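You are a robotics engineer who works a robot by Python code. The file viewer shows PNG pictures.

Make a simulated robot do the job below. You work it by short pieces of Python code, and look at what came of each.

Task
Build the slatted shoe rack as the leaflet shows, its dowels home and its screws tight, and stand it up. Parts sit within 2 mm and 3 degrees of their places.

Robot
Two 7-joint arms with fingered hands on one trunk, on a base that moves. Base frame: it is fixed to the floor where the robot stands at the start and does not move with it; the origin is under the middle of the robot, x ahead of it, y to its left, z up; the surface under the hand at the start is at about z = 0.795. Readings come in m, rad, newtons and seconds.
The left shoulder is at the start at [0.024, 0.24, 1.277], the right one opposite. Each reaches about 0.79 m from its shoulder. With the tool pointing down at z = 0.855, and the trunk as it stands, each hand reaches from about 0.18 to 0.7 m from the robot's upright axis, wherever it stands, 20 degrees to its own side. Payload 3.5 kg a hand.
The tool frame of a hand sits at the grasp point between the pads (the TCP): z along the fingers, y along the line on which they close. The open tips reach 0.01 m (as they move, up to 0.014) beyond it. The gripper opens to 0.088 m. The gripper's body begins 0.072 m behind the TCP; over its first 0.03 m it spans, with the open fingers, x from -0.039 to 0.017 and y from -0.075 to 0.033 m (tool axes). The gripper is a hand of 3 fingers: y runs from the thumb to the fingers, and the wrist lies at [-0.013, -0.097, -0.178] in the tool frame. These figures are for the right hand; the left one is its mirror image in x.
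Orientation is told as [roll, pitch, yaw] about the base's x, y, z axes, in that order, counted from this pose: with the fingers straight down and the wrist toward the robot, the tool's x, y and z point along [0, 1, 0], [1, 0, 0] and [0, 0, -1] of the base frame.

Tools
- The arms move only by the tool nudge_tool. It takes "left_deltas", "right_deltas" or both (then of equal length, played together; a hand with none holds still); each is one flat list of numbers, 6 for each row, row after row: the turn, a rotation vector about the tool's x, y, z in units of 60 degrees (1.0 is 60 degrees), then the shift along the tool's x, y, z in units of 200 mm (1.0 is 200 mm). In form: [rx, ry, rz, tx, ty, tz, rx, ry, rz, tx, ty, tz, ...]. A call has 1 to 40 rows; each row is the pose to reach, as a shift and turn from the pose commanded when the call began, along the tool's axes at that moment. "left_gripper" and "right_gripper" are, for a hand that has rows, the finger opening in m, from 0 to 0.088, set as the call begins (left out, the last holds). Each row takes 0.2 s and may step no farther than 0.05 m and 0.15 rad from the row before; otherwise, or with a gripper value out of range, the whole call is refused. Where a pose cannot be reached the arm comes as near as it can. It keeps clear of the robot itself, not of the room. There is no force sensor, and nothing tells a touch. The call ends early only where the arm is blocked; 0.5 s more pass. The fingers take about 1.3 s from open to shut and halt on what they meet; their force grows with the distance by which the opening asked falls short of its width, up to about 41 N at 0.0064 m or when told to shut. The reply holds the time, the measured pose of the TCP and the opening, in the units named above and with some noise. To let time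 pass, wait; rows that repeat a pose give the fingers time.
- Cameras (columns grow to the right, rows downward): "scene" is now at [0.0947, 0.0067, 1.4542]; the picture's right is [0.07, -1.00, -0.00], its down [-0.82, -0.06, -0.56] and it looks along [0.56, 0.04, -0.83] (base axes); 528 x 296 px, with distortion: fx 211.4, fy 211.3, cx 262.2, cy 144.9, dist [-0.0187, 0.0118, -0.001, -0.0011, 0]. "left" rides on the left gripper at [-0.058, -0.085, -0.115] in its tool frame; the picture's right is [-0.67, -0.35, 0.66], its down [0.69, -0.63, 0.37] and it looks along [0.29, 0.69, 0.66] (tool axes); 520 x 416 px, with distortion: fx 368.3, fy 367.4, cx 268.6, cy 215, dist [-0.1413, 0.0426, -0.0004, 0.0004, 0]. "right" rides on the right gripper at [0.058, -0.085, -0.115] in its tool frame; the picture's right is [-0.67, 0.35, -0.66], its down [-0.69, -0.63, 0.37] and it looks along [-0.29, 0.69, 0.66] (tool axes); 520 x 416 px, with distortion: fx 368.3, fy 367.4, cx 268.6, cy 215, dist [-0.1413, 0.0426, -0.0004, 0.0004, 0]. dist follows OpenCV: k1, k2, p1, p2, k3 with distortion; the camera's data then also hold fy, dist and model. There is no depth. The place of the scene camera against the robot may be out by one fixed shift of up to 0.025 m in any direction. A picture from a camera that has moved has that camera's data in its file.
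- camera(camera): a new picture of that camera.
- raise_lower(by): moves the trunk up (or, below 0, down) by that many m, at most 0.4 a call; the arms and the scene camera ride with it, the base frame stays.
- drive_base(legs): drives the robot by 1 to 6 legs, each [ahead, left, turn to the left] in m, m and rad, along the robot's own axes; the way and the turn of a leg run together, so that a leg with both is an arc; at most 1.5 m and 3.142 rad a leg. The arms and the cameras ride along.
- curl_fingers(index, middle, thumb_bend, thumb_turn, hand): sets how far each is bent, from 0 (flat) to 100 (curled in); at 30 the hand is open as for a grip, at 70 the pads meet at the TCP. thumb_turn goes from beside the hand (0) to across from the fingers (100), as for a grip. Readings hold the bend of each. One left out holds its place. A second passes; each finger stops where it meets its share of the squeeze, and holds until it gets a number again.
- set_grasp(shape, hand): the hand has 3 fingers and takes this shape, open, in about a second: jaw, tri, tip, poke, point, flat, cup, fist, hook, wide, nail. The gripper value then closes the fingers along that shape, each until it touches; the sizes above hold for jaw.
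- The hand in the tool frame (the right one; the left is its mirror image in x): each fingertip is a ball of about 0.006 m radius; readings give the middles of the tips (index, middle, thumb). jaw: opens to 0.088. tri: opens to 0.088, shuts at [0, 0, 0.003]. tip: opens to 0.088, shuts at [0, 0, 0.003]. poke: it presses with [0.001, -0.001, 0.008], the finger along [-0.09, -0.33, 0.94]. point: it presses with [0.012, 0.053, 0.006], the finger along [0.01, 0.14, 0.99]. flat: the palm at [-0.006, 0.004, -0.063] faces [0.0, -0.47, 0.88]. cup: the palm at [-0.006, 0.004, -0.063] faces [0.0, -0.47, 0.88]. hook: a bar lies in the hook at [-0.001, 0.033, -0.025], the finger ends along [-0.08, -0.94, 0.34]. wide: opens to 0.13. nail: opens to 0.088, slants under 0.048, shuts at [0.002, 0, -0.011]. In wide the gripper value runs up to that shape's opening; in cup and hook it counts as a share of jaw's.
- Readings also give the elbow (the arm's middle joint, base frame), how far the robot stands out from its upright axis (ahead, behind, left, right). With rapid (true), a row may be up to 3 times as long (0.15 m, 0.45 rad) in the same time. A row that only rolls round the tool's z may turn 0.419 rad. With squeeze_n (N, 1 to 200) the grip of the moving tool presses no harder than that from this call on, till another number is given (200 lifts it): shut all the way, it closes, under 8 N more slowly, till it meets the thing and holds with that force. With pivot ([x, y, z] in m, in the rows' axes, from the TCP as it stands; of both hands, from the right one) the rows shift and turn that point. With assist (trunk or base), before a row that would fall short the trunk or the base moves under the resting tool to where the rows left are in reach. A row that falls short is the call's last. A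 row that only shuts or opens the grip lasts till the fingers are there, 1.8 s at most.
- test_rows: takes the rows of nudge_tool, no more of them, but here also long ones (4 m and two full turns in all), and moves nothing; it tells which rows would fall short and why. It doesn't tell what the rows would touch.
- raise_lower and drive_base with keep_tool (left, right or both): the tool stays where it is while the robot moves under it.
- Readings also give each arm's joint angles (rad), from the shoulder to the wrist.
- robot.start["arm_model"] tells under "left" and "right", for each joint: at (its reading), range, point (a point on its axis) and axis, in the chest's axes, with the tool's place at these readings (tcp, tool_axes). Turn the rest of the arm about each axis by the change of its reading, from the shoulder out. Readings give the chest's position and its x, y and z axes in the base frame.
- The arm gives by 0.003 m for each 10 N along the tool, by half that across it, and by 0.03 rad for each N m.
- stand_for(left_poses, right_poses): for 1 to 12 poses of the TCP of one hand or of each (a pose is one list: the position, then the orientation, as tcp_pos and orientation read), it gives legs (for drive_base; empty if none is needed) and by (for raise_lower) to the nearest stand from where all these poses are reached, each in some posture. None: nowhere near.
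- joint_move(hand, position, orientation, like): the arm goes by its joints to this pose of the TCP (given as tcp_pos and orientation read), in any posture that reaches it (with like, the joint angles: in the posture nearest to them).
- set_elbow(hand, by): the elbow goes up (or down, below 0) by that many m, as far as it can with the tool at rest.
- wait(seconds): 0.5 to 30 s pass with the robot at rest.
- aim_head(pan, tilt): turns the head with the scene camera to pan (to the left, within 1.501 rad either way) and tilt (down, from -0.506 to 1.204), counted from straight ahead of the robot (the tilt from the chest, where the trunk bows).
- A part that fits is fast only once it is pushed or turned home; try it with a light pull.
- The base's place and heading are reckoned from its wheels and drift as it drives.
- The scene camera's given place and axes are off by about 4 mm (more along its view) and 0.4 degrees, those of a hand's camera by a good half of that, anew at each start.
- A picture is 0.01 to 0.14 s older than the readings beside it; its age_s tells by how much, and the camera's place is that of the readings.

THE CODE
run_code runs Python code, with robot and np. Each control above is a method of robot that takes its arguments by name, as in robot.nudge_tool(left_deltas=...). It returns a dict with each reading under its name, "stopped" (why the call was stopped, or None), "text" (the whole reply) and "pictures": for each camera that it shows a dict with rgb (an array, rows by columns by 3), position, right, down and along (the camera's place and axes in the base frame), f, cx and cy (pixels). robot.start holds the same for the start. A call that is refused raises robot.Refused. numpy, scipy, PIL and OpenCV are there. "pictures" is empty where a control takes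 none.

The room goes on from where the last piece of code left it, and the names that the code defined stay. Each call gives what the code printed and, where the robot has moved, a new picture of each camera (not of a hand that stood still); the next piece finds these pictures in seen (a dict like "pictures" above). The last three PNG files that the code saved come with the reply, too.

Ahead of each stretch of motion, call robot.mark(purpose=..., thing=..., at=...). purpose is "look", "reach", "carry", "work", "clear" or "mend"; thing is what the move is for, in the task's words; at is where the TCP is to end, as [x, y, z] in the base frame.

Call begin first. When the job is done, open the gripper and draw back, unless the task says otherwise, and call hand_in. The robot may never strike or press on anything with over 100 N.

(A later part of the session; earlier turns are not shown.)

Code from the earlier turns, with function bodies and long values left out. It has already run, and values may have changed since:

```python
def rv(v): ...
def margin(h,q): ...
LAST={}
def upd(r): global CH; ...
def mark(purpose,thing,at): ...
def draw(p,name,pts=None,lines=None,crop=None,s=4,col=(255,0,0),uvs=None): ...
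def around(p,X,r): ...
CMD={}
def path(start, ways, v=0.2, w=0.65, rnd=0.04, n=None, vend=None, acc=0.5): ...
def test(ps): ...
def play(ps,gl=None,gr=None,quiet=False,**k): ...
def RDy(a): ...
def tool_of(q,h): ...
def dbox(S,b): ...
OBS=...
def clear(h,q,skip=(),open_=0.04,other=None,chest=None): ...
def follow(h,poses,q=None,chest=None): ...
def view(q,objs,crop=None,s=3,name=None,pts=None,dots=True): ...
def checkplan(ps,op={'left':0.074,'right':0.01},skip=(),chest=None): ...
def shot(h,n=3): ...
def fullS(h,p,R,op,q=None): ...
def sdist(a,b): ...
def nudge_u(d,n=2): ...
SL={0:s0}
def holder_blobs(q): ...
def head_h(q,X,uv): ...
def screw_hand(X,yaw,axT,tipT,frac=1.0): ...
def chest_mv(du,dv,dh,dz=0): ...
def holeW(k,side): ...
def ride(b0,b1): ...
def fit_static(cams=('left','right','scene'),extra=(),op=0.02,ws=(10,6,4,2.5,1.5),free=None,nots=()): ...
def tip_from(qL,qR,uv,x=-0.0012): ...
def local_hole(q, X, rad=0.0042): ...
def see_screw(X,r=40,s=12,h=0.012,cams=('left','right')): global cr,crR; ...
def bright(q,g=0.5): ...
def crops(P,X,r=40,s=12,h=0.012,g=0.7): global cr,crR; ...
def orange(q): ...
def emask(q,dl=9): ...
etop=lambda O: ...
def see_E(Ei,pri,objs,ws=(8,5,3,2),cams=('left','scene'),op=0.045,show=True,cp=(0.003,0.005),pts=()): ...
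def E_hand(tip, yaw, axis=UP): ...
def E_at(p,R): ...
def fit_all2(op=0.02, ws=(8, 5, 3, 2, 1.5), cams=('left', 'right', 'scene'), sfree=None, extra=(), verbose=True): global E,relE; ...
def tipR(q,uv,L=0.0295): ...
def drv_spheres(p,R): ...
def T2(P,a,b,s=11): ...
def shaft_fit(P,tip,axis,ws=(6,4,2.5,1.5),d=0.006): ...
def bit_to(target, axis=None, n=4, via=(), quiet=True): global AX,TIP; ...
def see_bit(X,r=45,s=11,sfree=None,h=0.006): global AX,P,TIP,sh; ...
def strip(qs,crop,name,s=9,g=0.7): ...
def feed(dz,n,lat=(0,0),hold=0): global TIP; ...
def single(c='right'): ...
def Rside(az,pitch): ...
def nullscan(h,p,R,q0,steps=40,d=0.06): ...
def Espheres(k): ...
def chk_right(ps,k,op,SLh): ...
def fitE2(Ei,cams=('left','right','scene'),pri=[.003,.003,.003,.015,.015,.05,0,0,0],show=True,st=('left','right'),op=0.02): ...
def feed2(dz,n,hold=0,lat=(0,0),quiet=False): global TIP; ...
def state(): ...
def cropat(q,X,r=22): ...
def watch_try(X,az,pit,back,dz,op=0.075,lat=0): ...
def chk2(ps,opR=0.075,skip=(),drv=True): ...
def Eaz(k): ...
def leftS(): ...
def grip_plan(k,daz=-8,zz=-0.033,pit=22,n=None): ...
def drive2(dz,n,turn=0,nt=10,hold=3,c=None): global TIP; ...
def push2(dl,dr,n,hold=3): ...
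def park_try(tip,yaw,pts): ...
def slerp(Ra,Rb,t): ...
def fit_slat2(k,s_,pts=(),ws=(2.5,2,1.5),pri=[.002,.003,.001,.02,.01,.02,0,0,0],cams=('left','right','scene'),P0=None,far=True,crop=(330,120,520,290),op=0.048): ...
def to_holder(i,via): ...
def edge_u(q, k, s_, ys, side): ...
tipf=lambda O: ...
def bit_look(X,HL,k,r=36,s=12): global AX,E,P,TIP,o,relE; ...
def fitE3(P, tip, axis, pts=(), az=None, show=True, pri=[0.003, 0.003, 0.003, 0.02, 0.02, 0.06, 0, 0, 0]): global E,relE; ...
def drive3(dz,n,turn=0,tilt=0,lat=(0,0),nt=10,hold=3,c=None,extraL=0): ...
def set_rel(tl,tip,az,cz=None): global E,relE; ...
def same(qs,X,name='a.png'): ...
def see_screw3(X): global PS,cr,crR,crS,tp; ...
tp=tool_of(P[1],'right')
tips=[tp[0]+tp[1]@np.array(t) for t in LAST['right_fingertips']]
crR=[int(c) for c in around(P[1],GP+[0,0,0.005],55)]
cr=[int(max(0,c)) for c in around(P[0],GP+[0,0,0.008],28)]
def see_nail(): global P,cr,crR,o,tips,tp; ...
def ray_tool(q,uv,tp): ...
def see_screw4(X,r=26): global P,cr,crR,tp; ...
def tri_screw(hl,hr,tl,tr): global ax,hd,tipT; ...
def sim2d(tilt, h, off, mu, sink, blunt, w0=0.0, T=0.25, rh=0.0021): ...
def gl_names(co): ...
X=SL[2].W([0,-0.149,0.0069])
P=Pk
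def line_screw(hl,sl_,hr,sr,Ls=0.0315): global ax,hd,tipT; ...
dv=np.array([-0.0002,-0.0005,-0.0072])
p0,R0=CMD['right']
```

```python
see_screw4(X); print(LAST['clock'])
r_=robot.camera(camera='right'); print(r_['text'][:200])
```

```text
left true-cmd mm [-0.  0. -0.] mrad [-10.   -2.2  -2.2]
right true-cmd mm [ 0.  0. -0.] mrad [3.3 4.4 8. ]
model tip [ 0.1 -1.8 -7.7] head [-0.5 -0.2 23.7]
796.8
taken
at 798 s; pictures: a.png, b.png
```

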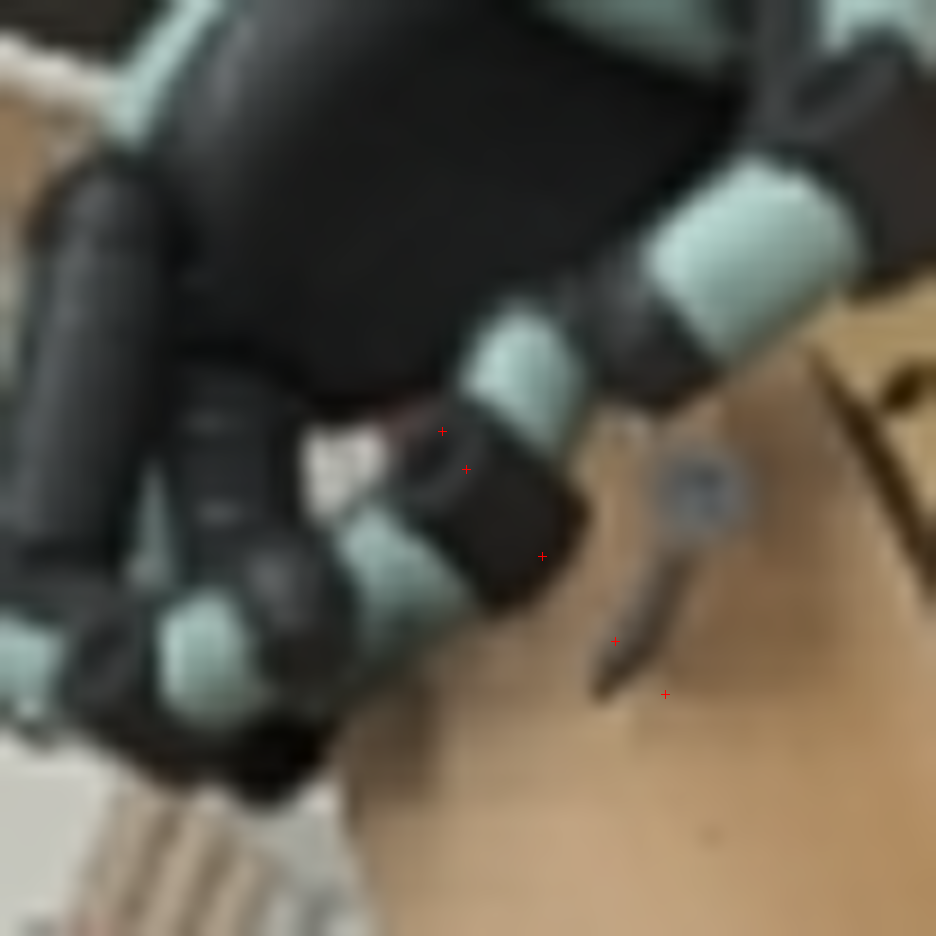

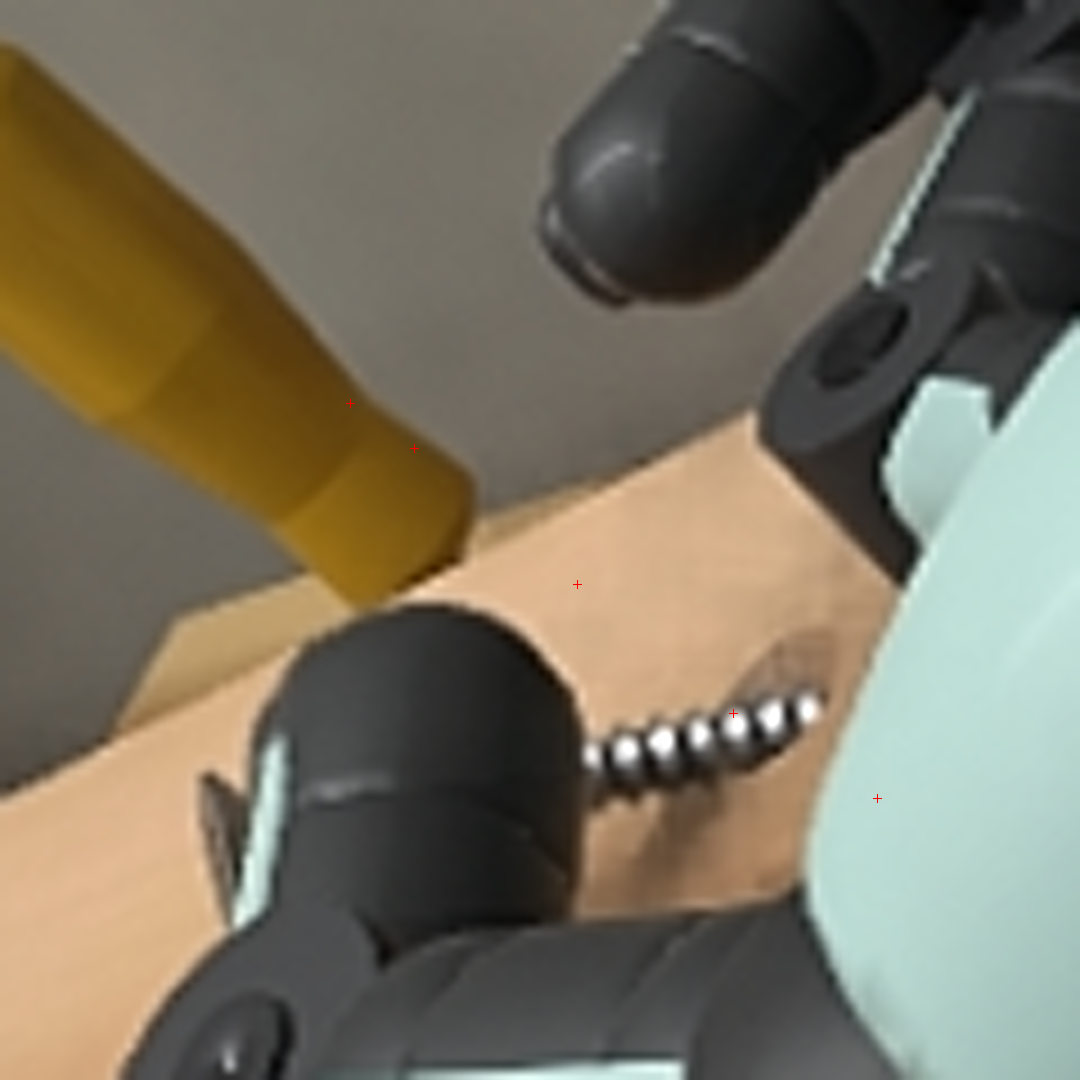

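```python
Pk=P
H_,T_=line_screw((704,492),(612,672),(222,862),(790,722))
o,Pq=fit_slat2(2,SL[2].copy(),pri=[.002,.003,.0002,.001,.003,.02,0,0,0],far=False,crop=(320,120,520,290),op=0.02)
view(Pq[0],o,crop=(305,15,385,95),s=12,name='c.png')
view(Pq[1],o,crop=(60,250,400,416),s=4,name='b.png')
```

```text
head [-14.7  12.7  14.4] [0.0, 0.0] tip [ 3.5 -4.  -5.2] axis [ 0.577 -0.53  -0.621] tool head [ -1.  -17.1   5.4] tip [-19.2   1.6 -12.2]
left px of tip-3mm [615. 667.]
left hole [ 0.51 -0.75 -0.1 ] right hole [ 2.76 -0.67 -0.17] rot [ 0.5 -7.3  7.5]
at 798 s; pictures: a.png, c.png, b.png
```

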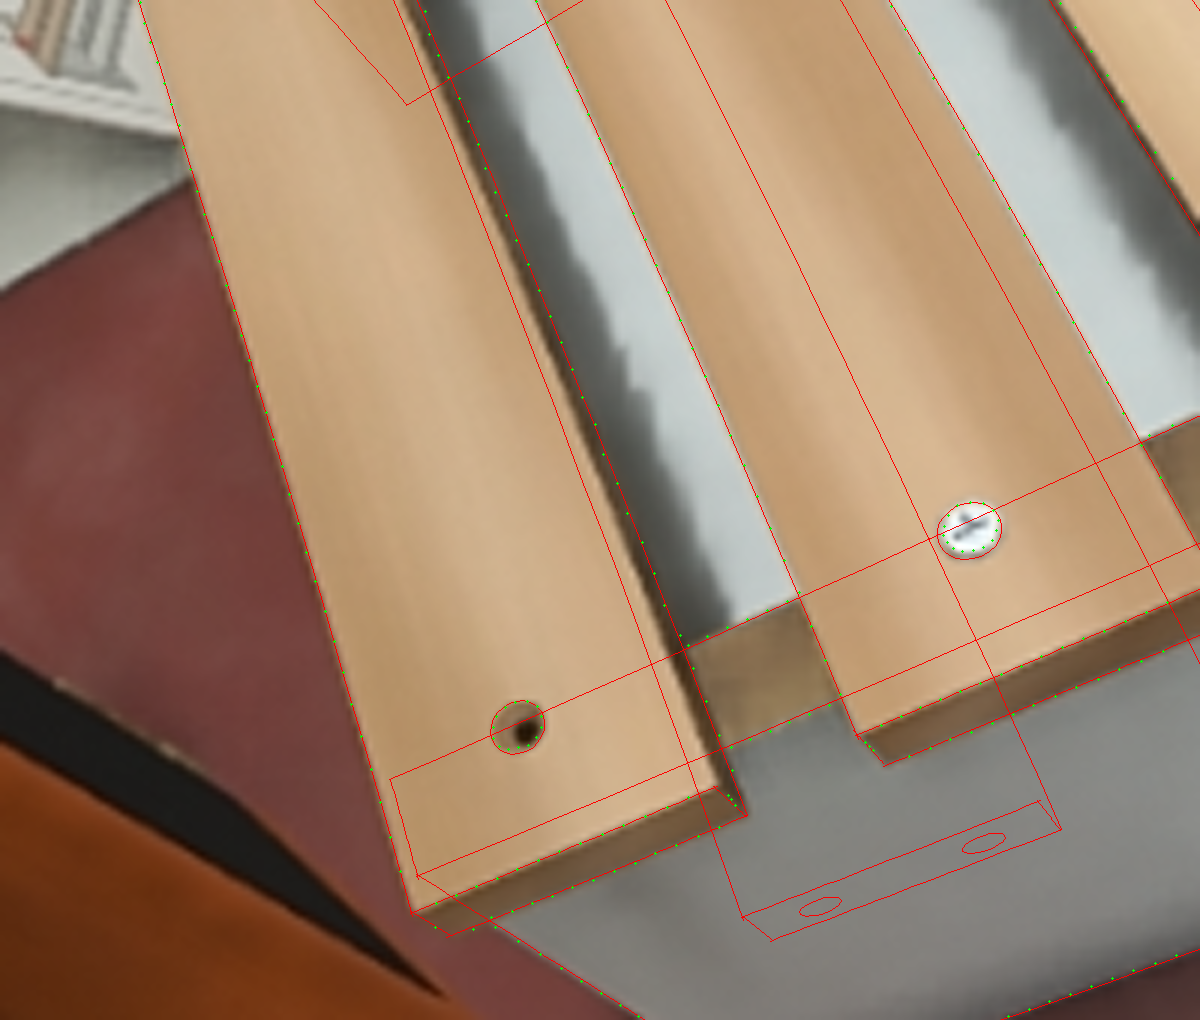

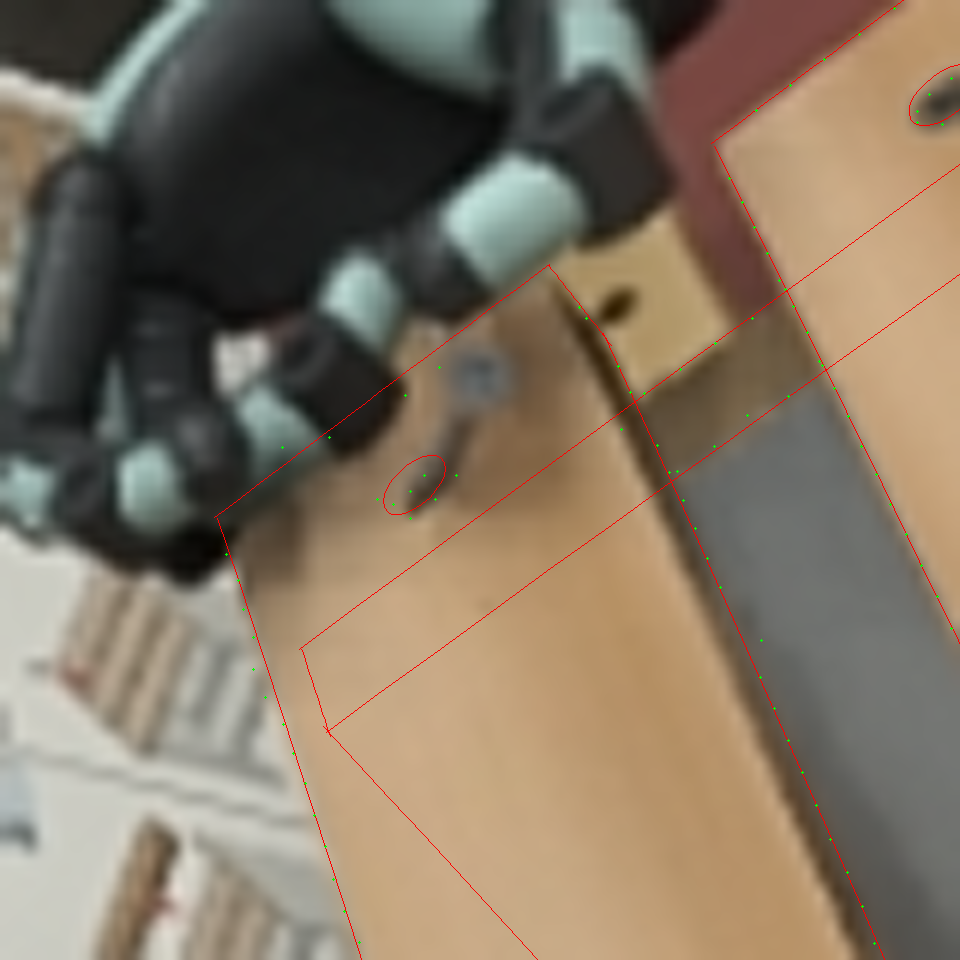

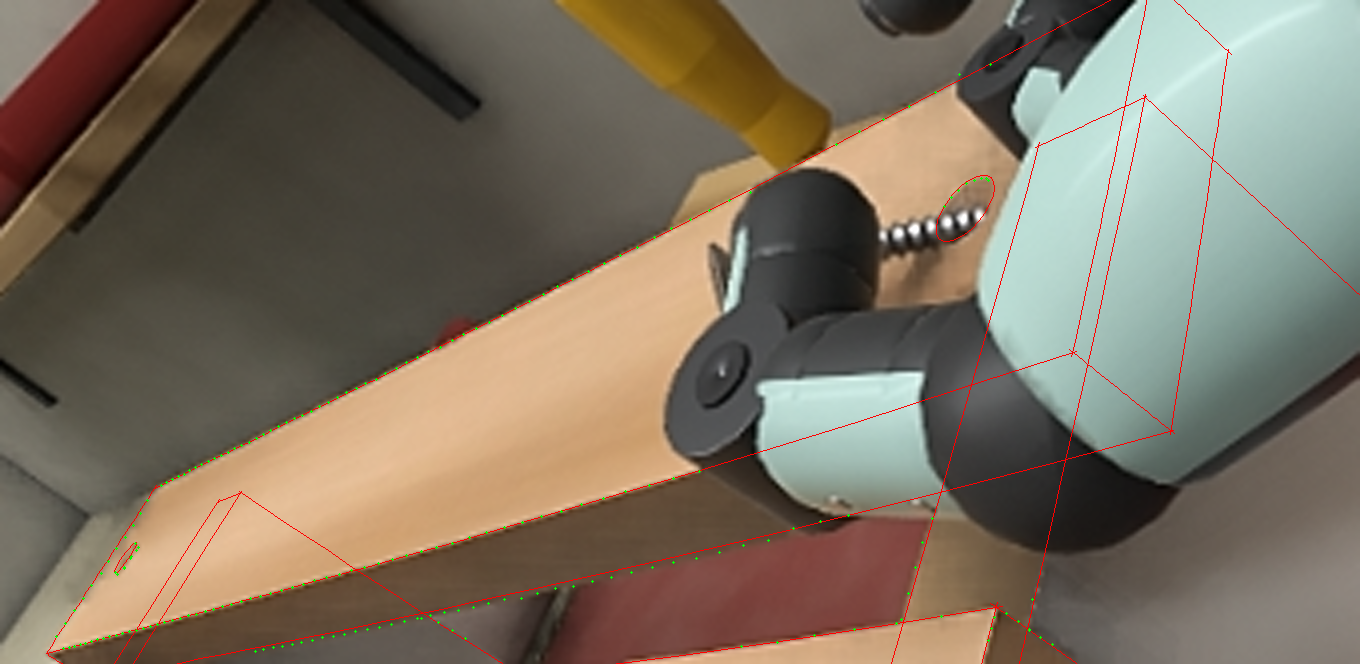

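```python
SL[2]=o['s2']; OBS['s2']=(SL[2].p.copy(),OBS['s1'][1],SL[2].R.copy()); Xo=X.copy(); X=SL[2].W([0,-0.149,0.0069]); print(X,(H_-X)*1e3)
P=Pk; LH=H_.copy()
azl=np.degrees(np.arctan2((H_-X)[1],(H_-X)[0])); print(azl)
p0,R0=CMD['right']
GT_=np.array([-0.002,0.026,0.003])
def groove(d,h,R,az=None):
    a_=np.radians(azl if az is None else az); return X+np.array([np.cos(a_)*d,np.sin(a_)*d,h])-R@GT_
for yw in (120,130,140):
  for tl in (0,8,15):
    R=RDy(yw)@rv(np.array([np.radians(tl),0,0]))
    pp=path(CMD['right'],[(p0+[0,-0.008,0.03],R0),(groove(0.033,0.06,R),R),(groove(0.033,0.008,R),R),(groove(0.004,0.011,R),R)],v=0.15)
    Q_,e_=follow('right',pp)[:2]; print(yw,tl,R[:,1].round(2),Q_[-1].round(2),e_.max().round(4),round(min(margin('right',q_) for q_ in Q_),2),clear('right',Q_[-1],open_=0.04,skip=('s2',)))
```

```text
[0.6061 0.2285 0.9787] [-16.2209  12.7362  14.5128]
141.86198340145734
120 0 [-0.5   0.87  0.  ] [ 0.85  0.51 -0.38  1.16  2.28 -2.36 -0.69] 0.0001 0.2 (0.018, 'B')
120 8 [-0.5   0.86 -0.14] [ 0.85  0.54 -0.44  1.28  2.19 -2.32 -0.64] 0.0001 0.24 (0.018, 'B')
120 15 [-0.48  0.84 -0.26] [ 0.86  0.56 -0.5   1.37  2.11 -2.3  -0.58] 0.0001 0.27 (0.018, 'B')
130 0 [-0.64  0.77  0.  ] [ 0.91  0.44 -0.34  1.05  2.37 -2.6  -0.7 ] 0.0002 0.1 (0.018, 'B')
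130 8 [-0.64  0.76 -0.14] [ 0.89  0.47 -0.4   1.2   2.26 -2.53 -0.67] 0.0001 0.15 (0.018, 'B')
130 15 [-0.62  0.74 -0.26] [ 0.88  0.49 -0.45  1.31  2.17 -2.48 -0.64] 0.0001 0.2 (0.018, 'B')
140 0 [-0.77  0.64  0.  ] [ 0.97  0.39 -0.34  0.93  2.51 -2.83 -0.68] 0.0083 0.03 (0.018, 'B')
140 8 [-0.76  0.64 -0.14] [ 0.92  0.4  -0.35  1.12  2.38 -2.79 -0.64] 0.0002 0.04 (0.018, 'B')
140 15 [-0.74  0.62 -0.26] [ 0.89  0.42 -0.4   1.26  2.26 -2.7  -0.65] 0.0001 0.1 (0.018, 'B')
at 798 s; pictures: none, as the robot has not moved
```

```python
Rp_=RDy(136)@rv(np.array([np.radians(18),0,0]))
ph=groove(0.034,0.05,Rp_); print(ph)
pth=path(CMD['right'],[(p0+[0,-0.007,0.014],R0),(p0+[0.002,-0.012,0.045],slerp(R0,Rp_,0.25)),(ph,Rp_)],v=0.13,w=0.62,rnd=0.03)
ps={'right':pth}; checkplan(ps,op={'left':0.04,'right':0.025})
SC=np.array([np.r_[LH+(X-LH)*t_,0.004 if t_==0 else 0.002] for t_ in np.linspace(0,1,6)])
NM=np.array([[-0.0085,0.018,-0.025,0.009],[-0.0075,-0.003,-0.026,0.008],[0.002,-0.034,-0.015,0.009],[0.004,0.028,-0.015,0.009],[0.002,0.017,-0.011,0.007],[0.002,-0.018,-0.011,0.007]])
print([int(1e3*sdist(np.c_[p+NM[:,:3]@R_.T,NM[:,3]],SC)) for p,R_ in pth])
print([int(dbox(np.c_[p+NM[:,:3]@R_.T,NM[:,3]],OBS['s2']).min()*1e3) for p,R_ in pth])
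S88=fullS('right',ph,Rp_,0.088); print(sdist(S88,SC),min(dbox(S88,OBS[k_]).min() for k_ in('s1','s2')))
```

```text
[0.595  0.2315 1.0395]
right ik err 0.0001 max dq [0.06 0.03 0.03 0.07 0.05 0.12 0.04] end [ 0.93  0.55 -0.55  1.49  2.34 -2.55 -0.48] [(2, 's2'), (13, 's2'), (20, 's2'), (26, 's2'), (33, 's2'), (38, 's2'), (42, 's2'), (45, 's2'), (45, 's2'), (45, 's2'), (44, 's2'), (44, 's2'), (44, 's2'), (44, 's2'), (45, 's2'), (45, 's2'), (46, 's2'), (47, 's2'), (48, 's2'), (49, 's2'), (50, 's2'), (50, 's2'), (49, 's2'), (47, 's2'), (46, 's2'), (46, 's2'), (45, 's2')]
every row is in reach
[8, 17, 21, 26, 31, 36, 41, 45, 46, 47, 47, 48, 49, 49, 50, 51, 51, 51, 49, 48, 47, 46, 45, 43, 42, 41, 41]
[0, 11, 18, 25, 32, 37, 41, 45, 46, 47, 47, 49, 50, 51, 53, 54, 56, 58, 60, 62, 63, 64, 63, 62, 60, 59, 58]
0.03490011918066632 0.03471098325448528
at 798 s; pictures: scene
```

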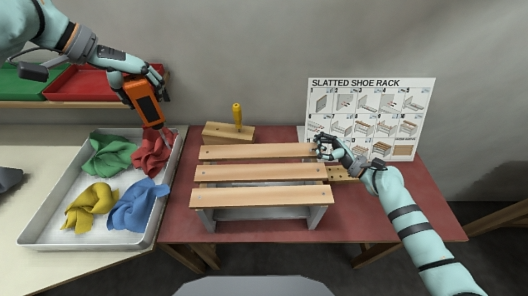

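```python
ph=groove(0.034,0.038,Rp_)
ps={'right':path(CMD['right'],[(p0+[0,-0.002,0.014],R0),(p0+[0.002,-0.010,0.042],slerp(R0,Rp_,0.25)),(ph,Rp_)],v=0.13,w=0.65,rnd=0.03)}
print([int(1e3*sdist(np.c_[p+NM[:,:3]@R_.T,NM[:,3]],SC)) for p,R_ in ps['right']], test(ps).split('\n')[0])
mark('mend','leaning screw',groove(0.004,0.011,Rp_))
play(ps)
r=upd(robot.set_grasp(shape='jaw',hand='right'))
def see_lean(r=45):
    global P,tp,cr,crR,tips
    o,P=fit_static(cams=('left','right'),ws=(6,4,2.5,1.5)); tp=tool_of(P[1],'right')
    tips=[tp[0]+tp[1]@np.array(t) for t in LAST['right_fingertips']]; g_=(tips[0]+tips[1])/2
    pts=[X,X+[0,0,0.0175],LH,tips[0],tips[1]]
    ql=shot('left',8)
    for a_ in('position','right','down','along'): ql[a_]=P[0][a_]
    cr=[int(max(0,c)) for c in around(P[0],X+[-0.005,0.005,0.012],26)]; draw(ql,'a.png',crop=cr,s=18,pts=pts)
    crR=[int(max(0,c)) for c in around(P[1],X+[-0.008,0.007,0.01],55)]; draw(P[1],'b.png',crop=crR,s=9,pts=pts)
    a_=np.radians(azl); e1=np.array([np.cos(a_),np.sin(a_),0]); e2=np.array([-np.sin(a_),np.cos(a_),0])
    print('groove d,lat,h',(np.array([(g_-X)@e1,(g_-X)@e2,(g_-X)[2]])*1e3).round(1)); return g_
g_=see_lean()
```

```text
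[7, 14, 18, 23, 28, 34, 39, 42, 42, 43, 43, 44, 44, 44, 45, 45, 43, 41, 40, 38, 36, 34, 32, 31, 30, 29] every row is in reach
right n 26 at [0.5942 0.2329 1.0311] err mm [-0.8  1.3  3.6] rot [-0.007  0.004 -0.   ] grip 0.023 q [ 0.93  0.58 -0.6   1.5   2.31 -2.47 -0.53]
["right joints allow a turn about the tool's z of: [3.142, -3.142]"]
left true-cmd mm [-0.3  0.3  0.3] mrad [-10.1  -3.3  -1.7]
right true-cmd mm [-2.1 -0.5  2.7] mrad [-1.   8.8  1.3]
groove d,lat,h [55.1 -0.7 34.2]
at 804 s; pictures: scene, right, a.png, b.png
```

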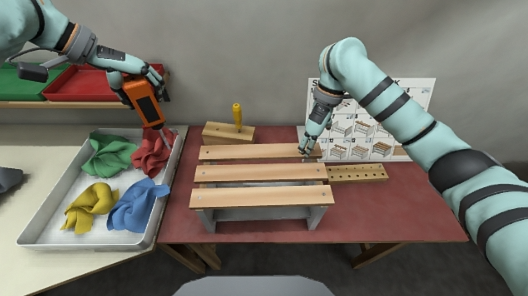

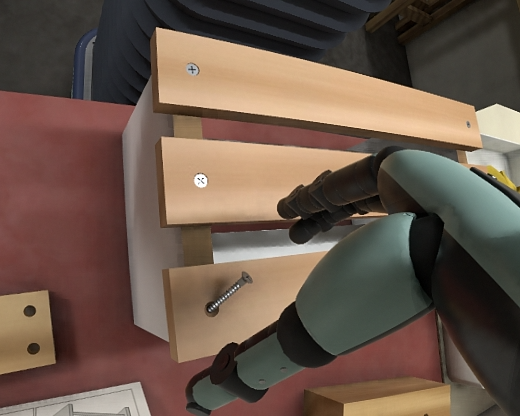

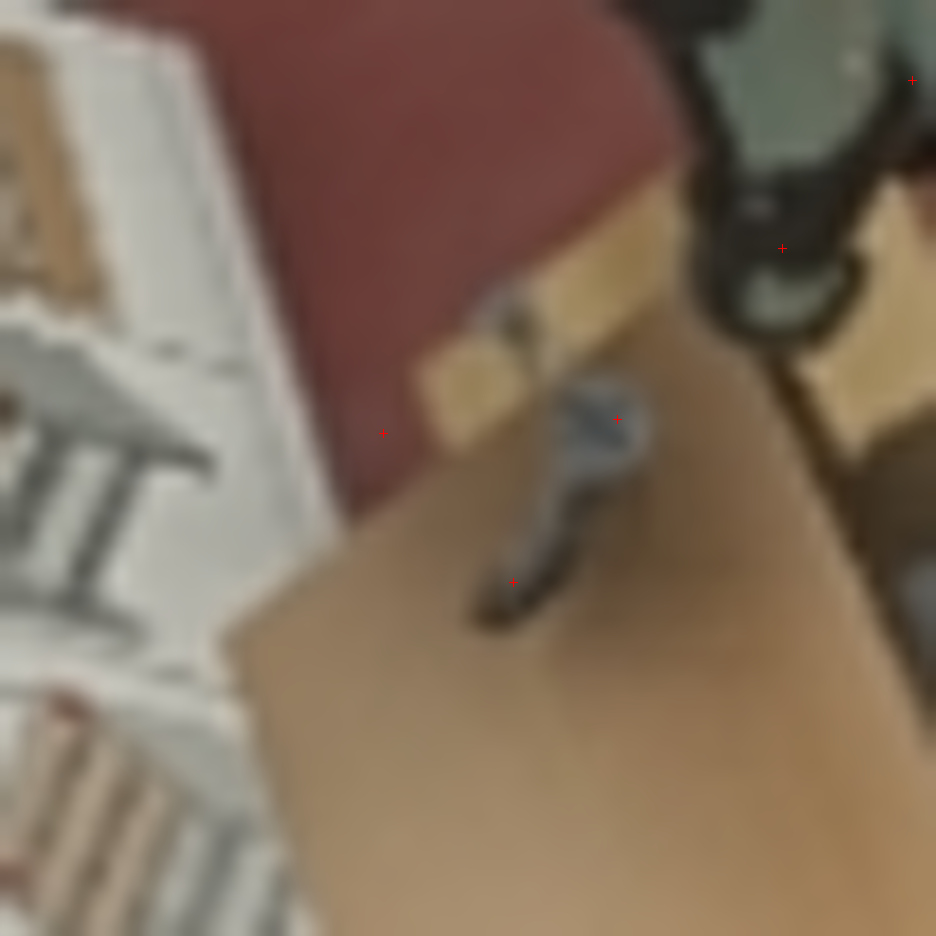

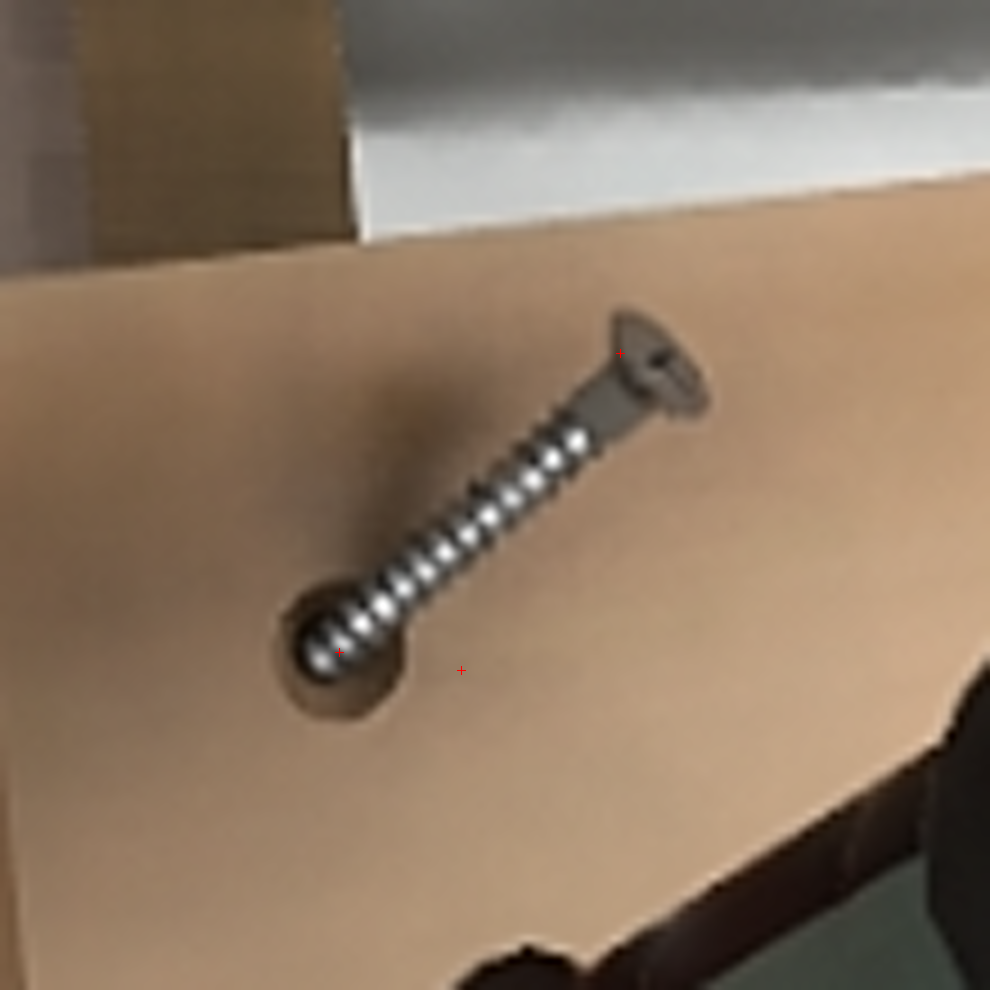

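```python
H_,T_=line_screw((598,428),(520,590),(663,362),(345,640))
LH=H_.copy(); azl=np.degrees(np.arctan2((H_-X)[1],(H_-X)[0])); print(azl)
for z in (0,-0.002): 
    t_=(X[2]+z-H_[2])/(T_-H_)[2]; print(z,((H_+(T_-H_)*t_-X)*1e3).round(1))
Pk=P
o,Pq=fit_slat2(2,SL[2].copy(),pri=[.002,.003,.0002,.001,.003,.02,0,0,0],far=False,crop=(320,120,520,290),op=0.088)
qr=shot('right',8); draw(qr,'a.png',crop=(195,285,235,325),s=22)
```

```text
head [-15.4  14.6  16.1] [0.0002, 0.0002] tip [ 2.5 -2.1 -3.7] axis [ 0.567 -0.532 -0.629] tool head [-7.4 20.2 30.7] tip [-7.8  2.9 57. ]
left px of tip-3mm [517. 601.]
136.42344241636332
0 [-0.8  1.   0. ]
-0.002 [ 1.  -0.7 -2. ]
left hole [ 0.44 -0.57 -0.  ] right hole [ 2.88 -0.49 -0.14] rot [ 0.7 -7.9  8.2]
at 804 s; pictures: b.png, a.png
```

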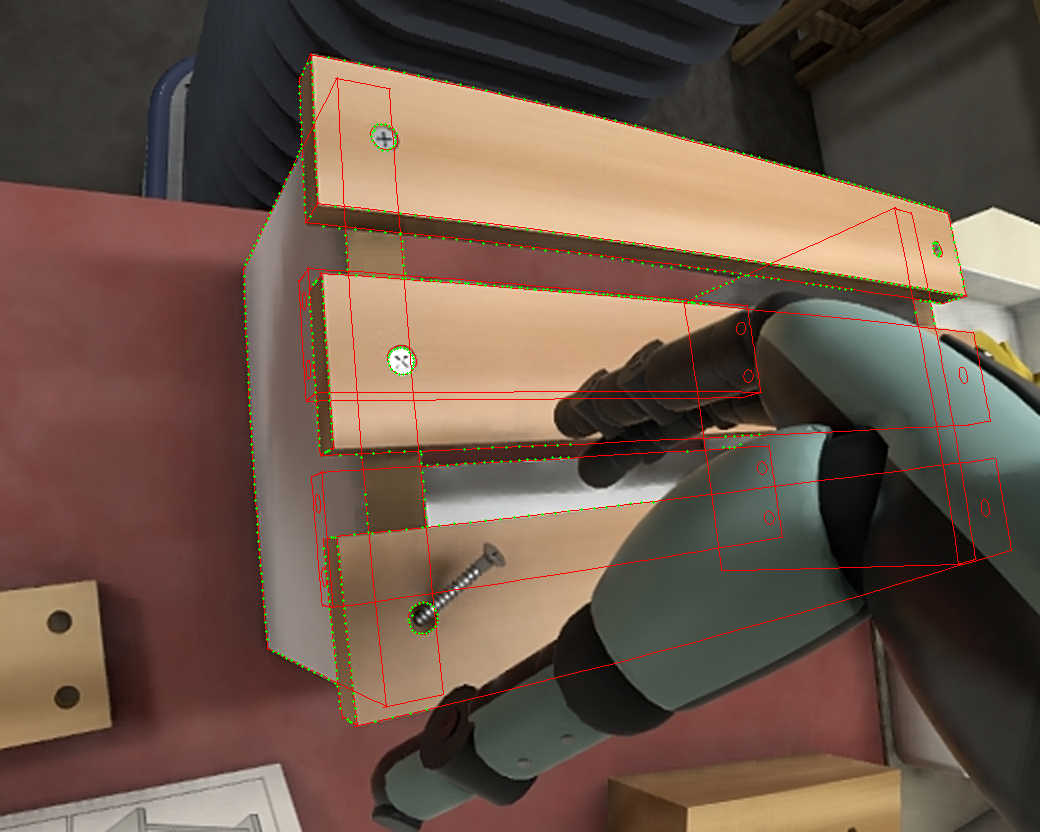

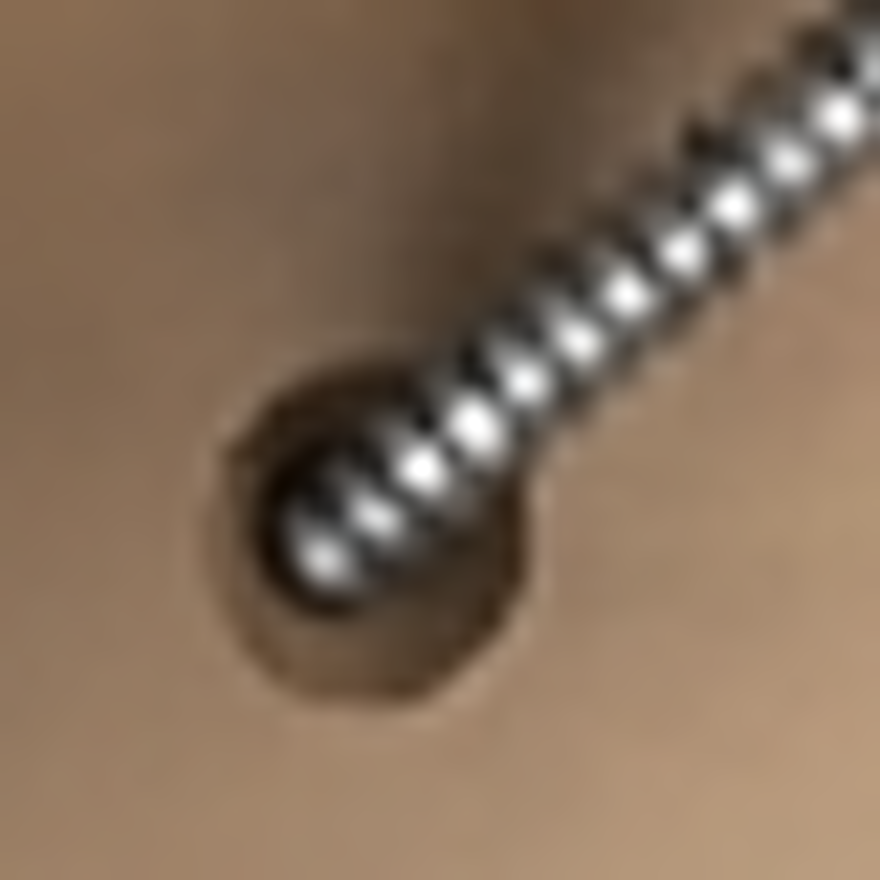

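```python
SL[2]=o['s2']; OBS['s2']=(SL[2].p.copy(),OBS['s1'][1],SL[2].R.copy()); X=SL[2].W([0,-0.149,0.0069]); P=Pk
azl=136.4
p0,R0=CMD['right']; pA=groove(0.0335,0.0088,tp[1])
ps={'right':path(CMD['right'],[(pA+[0,0,0.012],R0),(pA,R0)],v=0.05,rnd=0.006)}
print(test(ps).split('\n')[0])
play(ps,gr=0.04,squeeze_n=4)
state(); g_=see_lean()
```

```text
every row is in reach
right n 6 at [0.6    0.2352 0.998 ] err mm [ 2.3  1.4 -0.3] rot [-0.007  0.004 -0.   ] grip 0.0389 q [ 0.88  0.51 -0.56  1.43  2.18 -2.45 -0.62]
["right joints allow a turn about the tool's z of: [2.793, -3.142]"]
left [0.593  0.6195 1.1642] err [1.2 1.8 1.3] rot [-6.4 -3.7 -1.3] [[-4.3, 23.0, 3.9], [8.7, 19.4, 2.4], [-7.0, -27.0, 3.3]] [55.0, 57.0, 55.0, 96.0]
right [0.6    0.2352 0.998 ] err [ 2.3  1.4 -0.3] rot [-6.8  4.  -0.4] [[5.3, 25.9, 3.0], [-8.8, 25.8, 4.6], [-0.6, -25.8, 2.1]] [52.0, 51.0, 52.0, 100.0]
t 805.8 None
left true-cmd mm [ 0.1  0.1 -0. ] mrad [-10.   -2.9  -1.5]
right true-cmd mm [ 1.4 -0.3 -0.3] mrad [-1.7  6.7  0.7]
groove d,lat,h [31.8 -0.6  7.8]
at 806 s; pictures: scene, right, a.png, b.png
```

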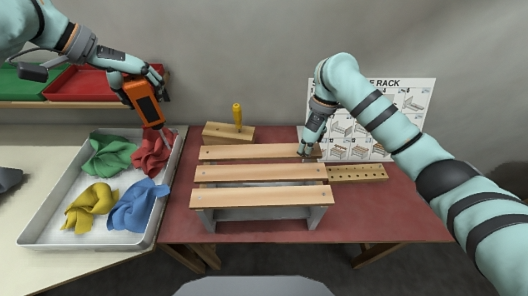

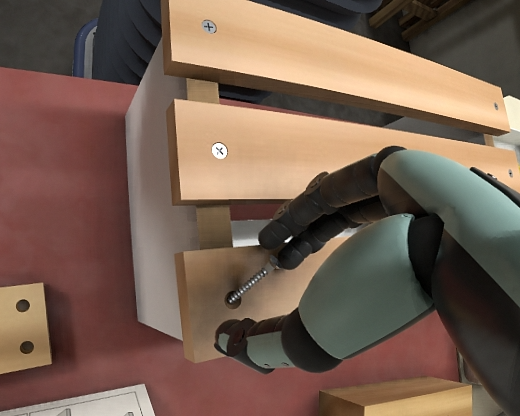

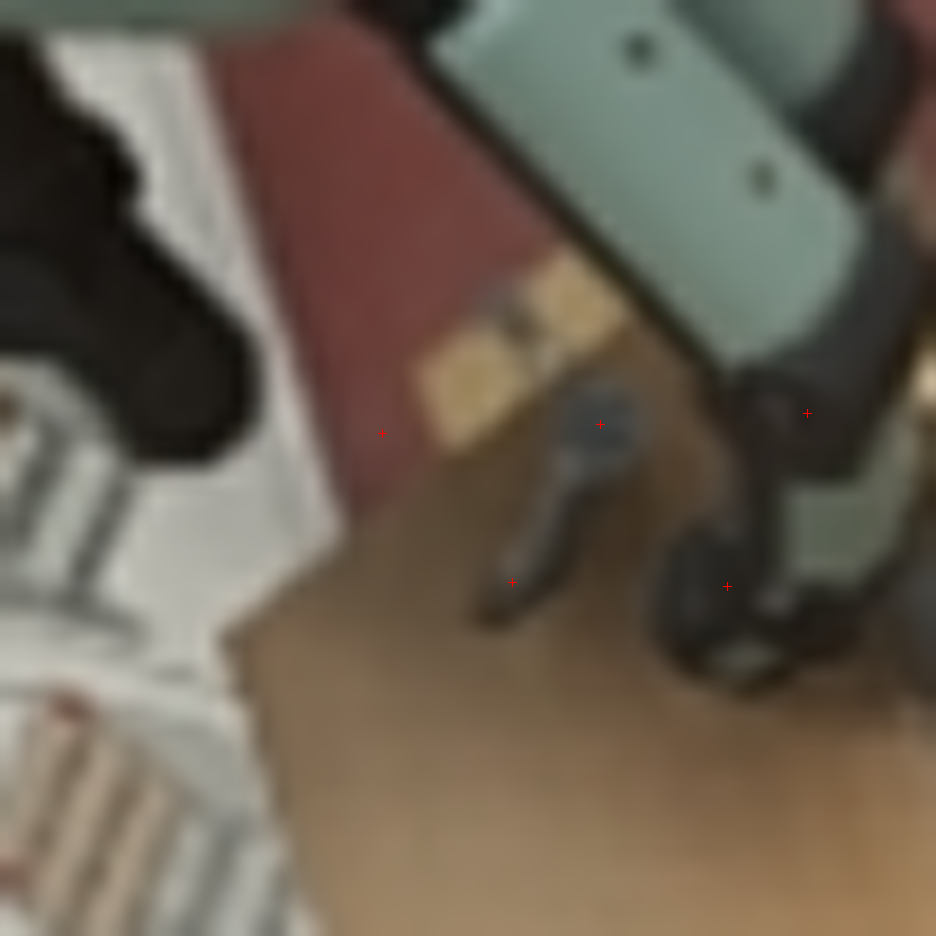

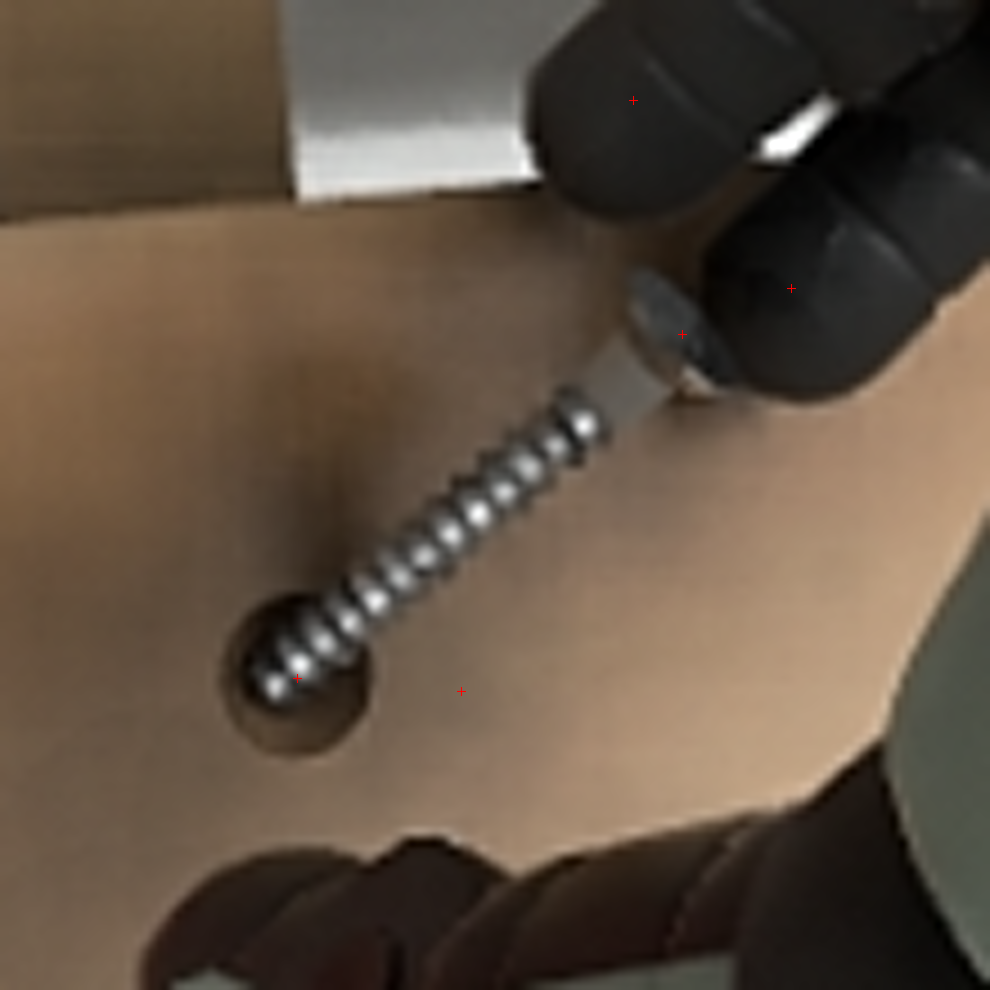

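```python
a_=np.radians(azl); e1=np.array([np.cos(a_),np.sin(a_),0]); e2=np.array([-np.sin(a_),np.cos(a_),0])
def gmove(ways,v=0.012):
    p0,R0=CMD['right']; W_=[(p0+(X+e1*d_+e2*l_+[0,0,h_]-g_),R0) for d_,l_,h_ in np.array(ways)/1e3]
    return play({'right':path(CMD['right'],W_,v=v,rnd=0.002,acc=0.3)})
gmove([(23.5,0,8.0),(16.5,0,10.5)])
g_=see_lean()
```

```text
right n 9 at [0.6108 0.2255 1.0004] err mm [ 0.9  2.9 -0.3] rot [-0.007  0.004 -0.   ] grip 0.0399 q [ 0.9   0.52 -0.55  1.39  2.18 -2.45 -0.66]
["right joints allow a turn about the tool's z of: [2.793, -2.967]"]
left true-cmd mm [ 0.1 -0.  -0. ] mrad [-10.   -2.7  -1.5]
right true-cmd mm [-1.   1.3  0.1] mrad [-1.6  6.4  0.8]
groove d,lat,h [18.3 -0.6 11.3]
at 808 s; pictures: scene, right, a.png, b.png
```

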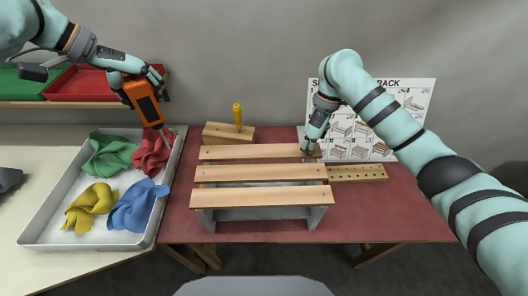

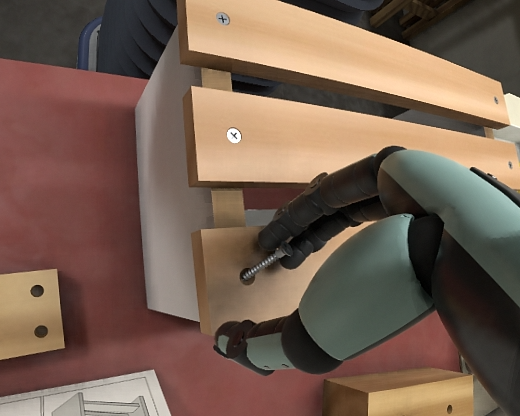

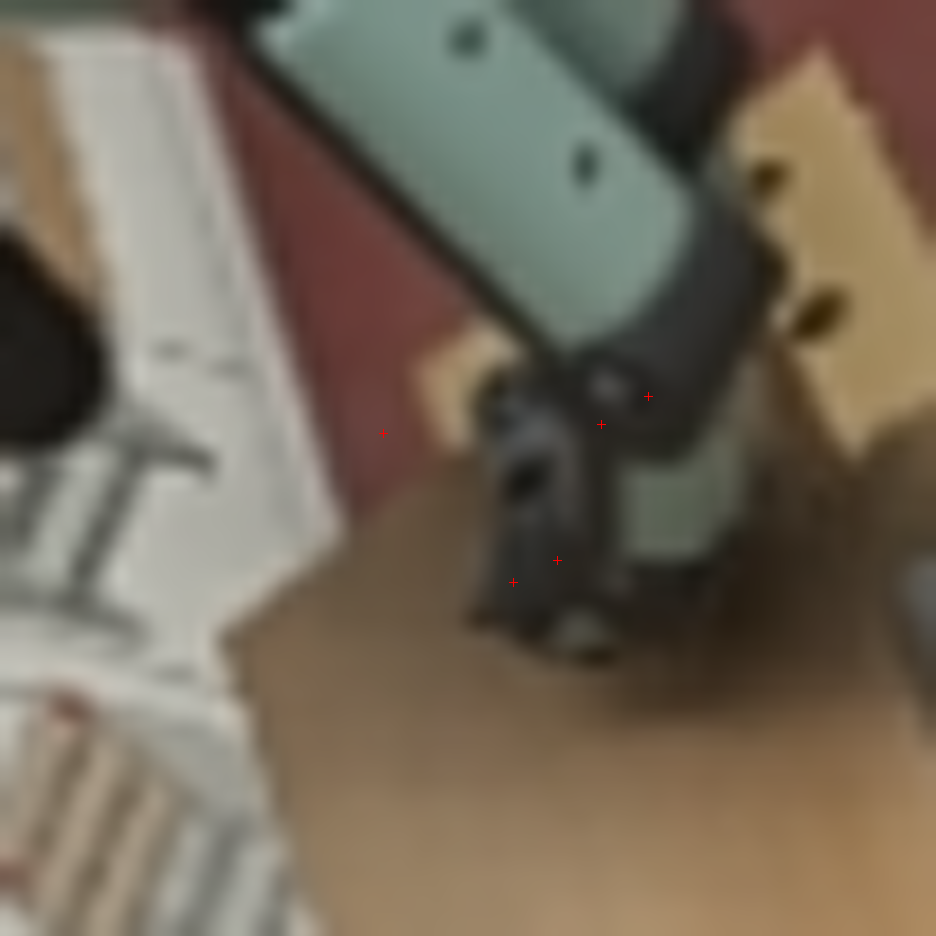

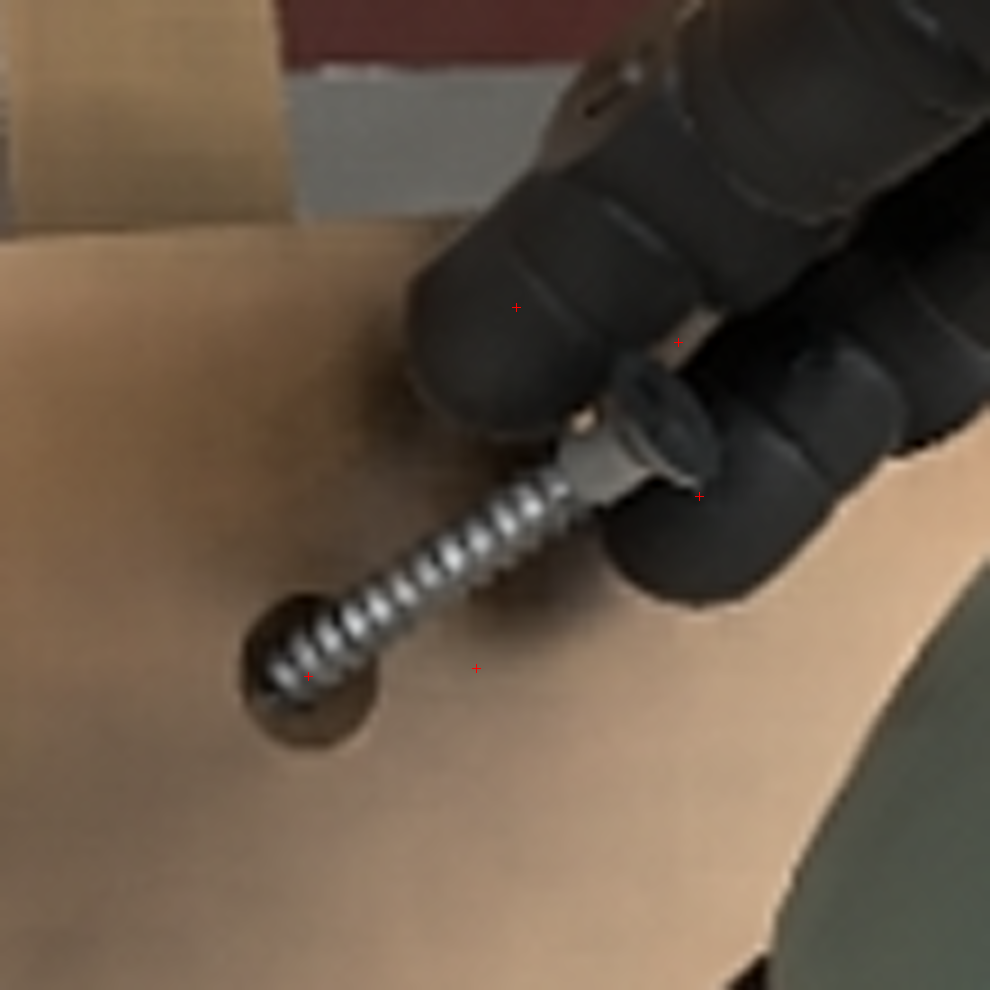

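```python
gmove([(8.0,0,11.0)])
g_=see_lean()
```

```text
right n 6 at [0.6157 0.2177 1.    ] err mm [-0.3  1.3 -0.5] rot [-0.007  0.004 -0.   ] grip 0.0399 q [ 0.91  0.52 -0.54  1.35  2.18 -2.46 -0.69]
["right joints allow a turn about the tool's z of: [2.967, -2.967]"]
left true-cmd mm [-0.1 -0.1 -0. ] mrad [-10.1  -2.6  -1.5]
right true-cmd mm [-0.6 -0.9 -0.1] mrad [-1.5  6.8  0.7]
groove d,lat,h [ 7.8  1.1 10.9]
at 810 s; pictures: scene, right, a.png, b.png
```

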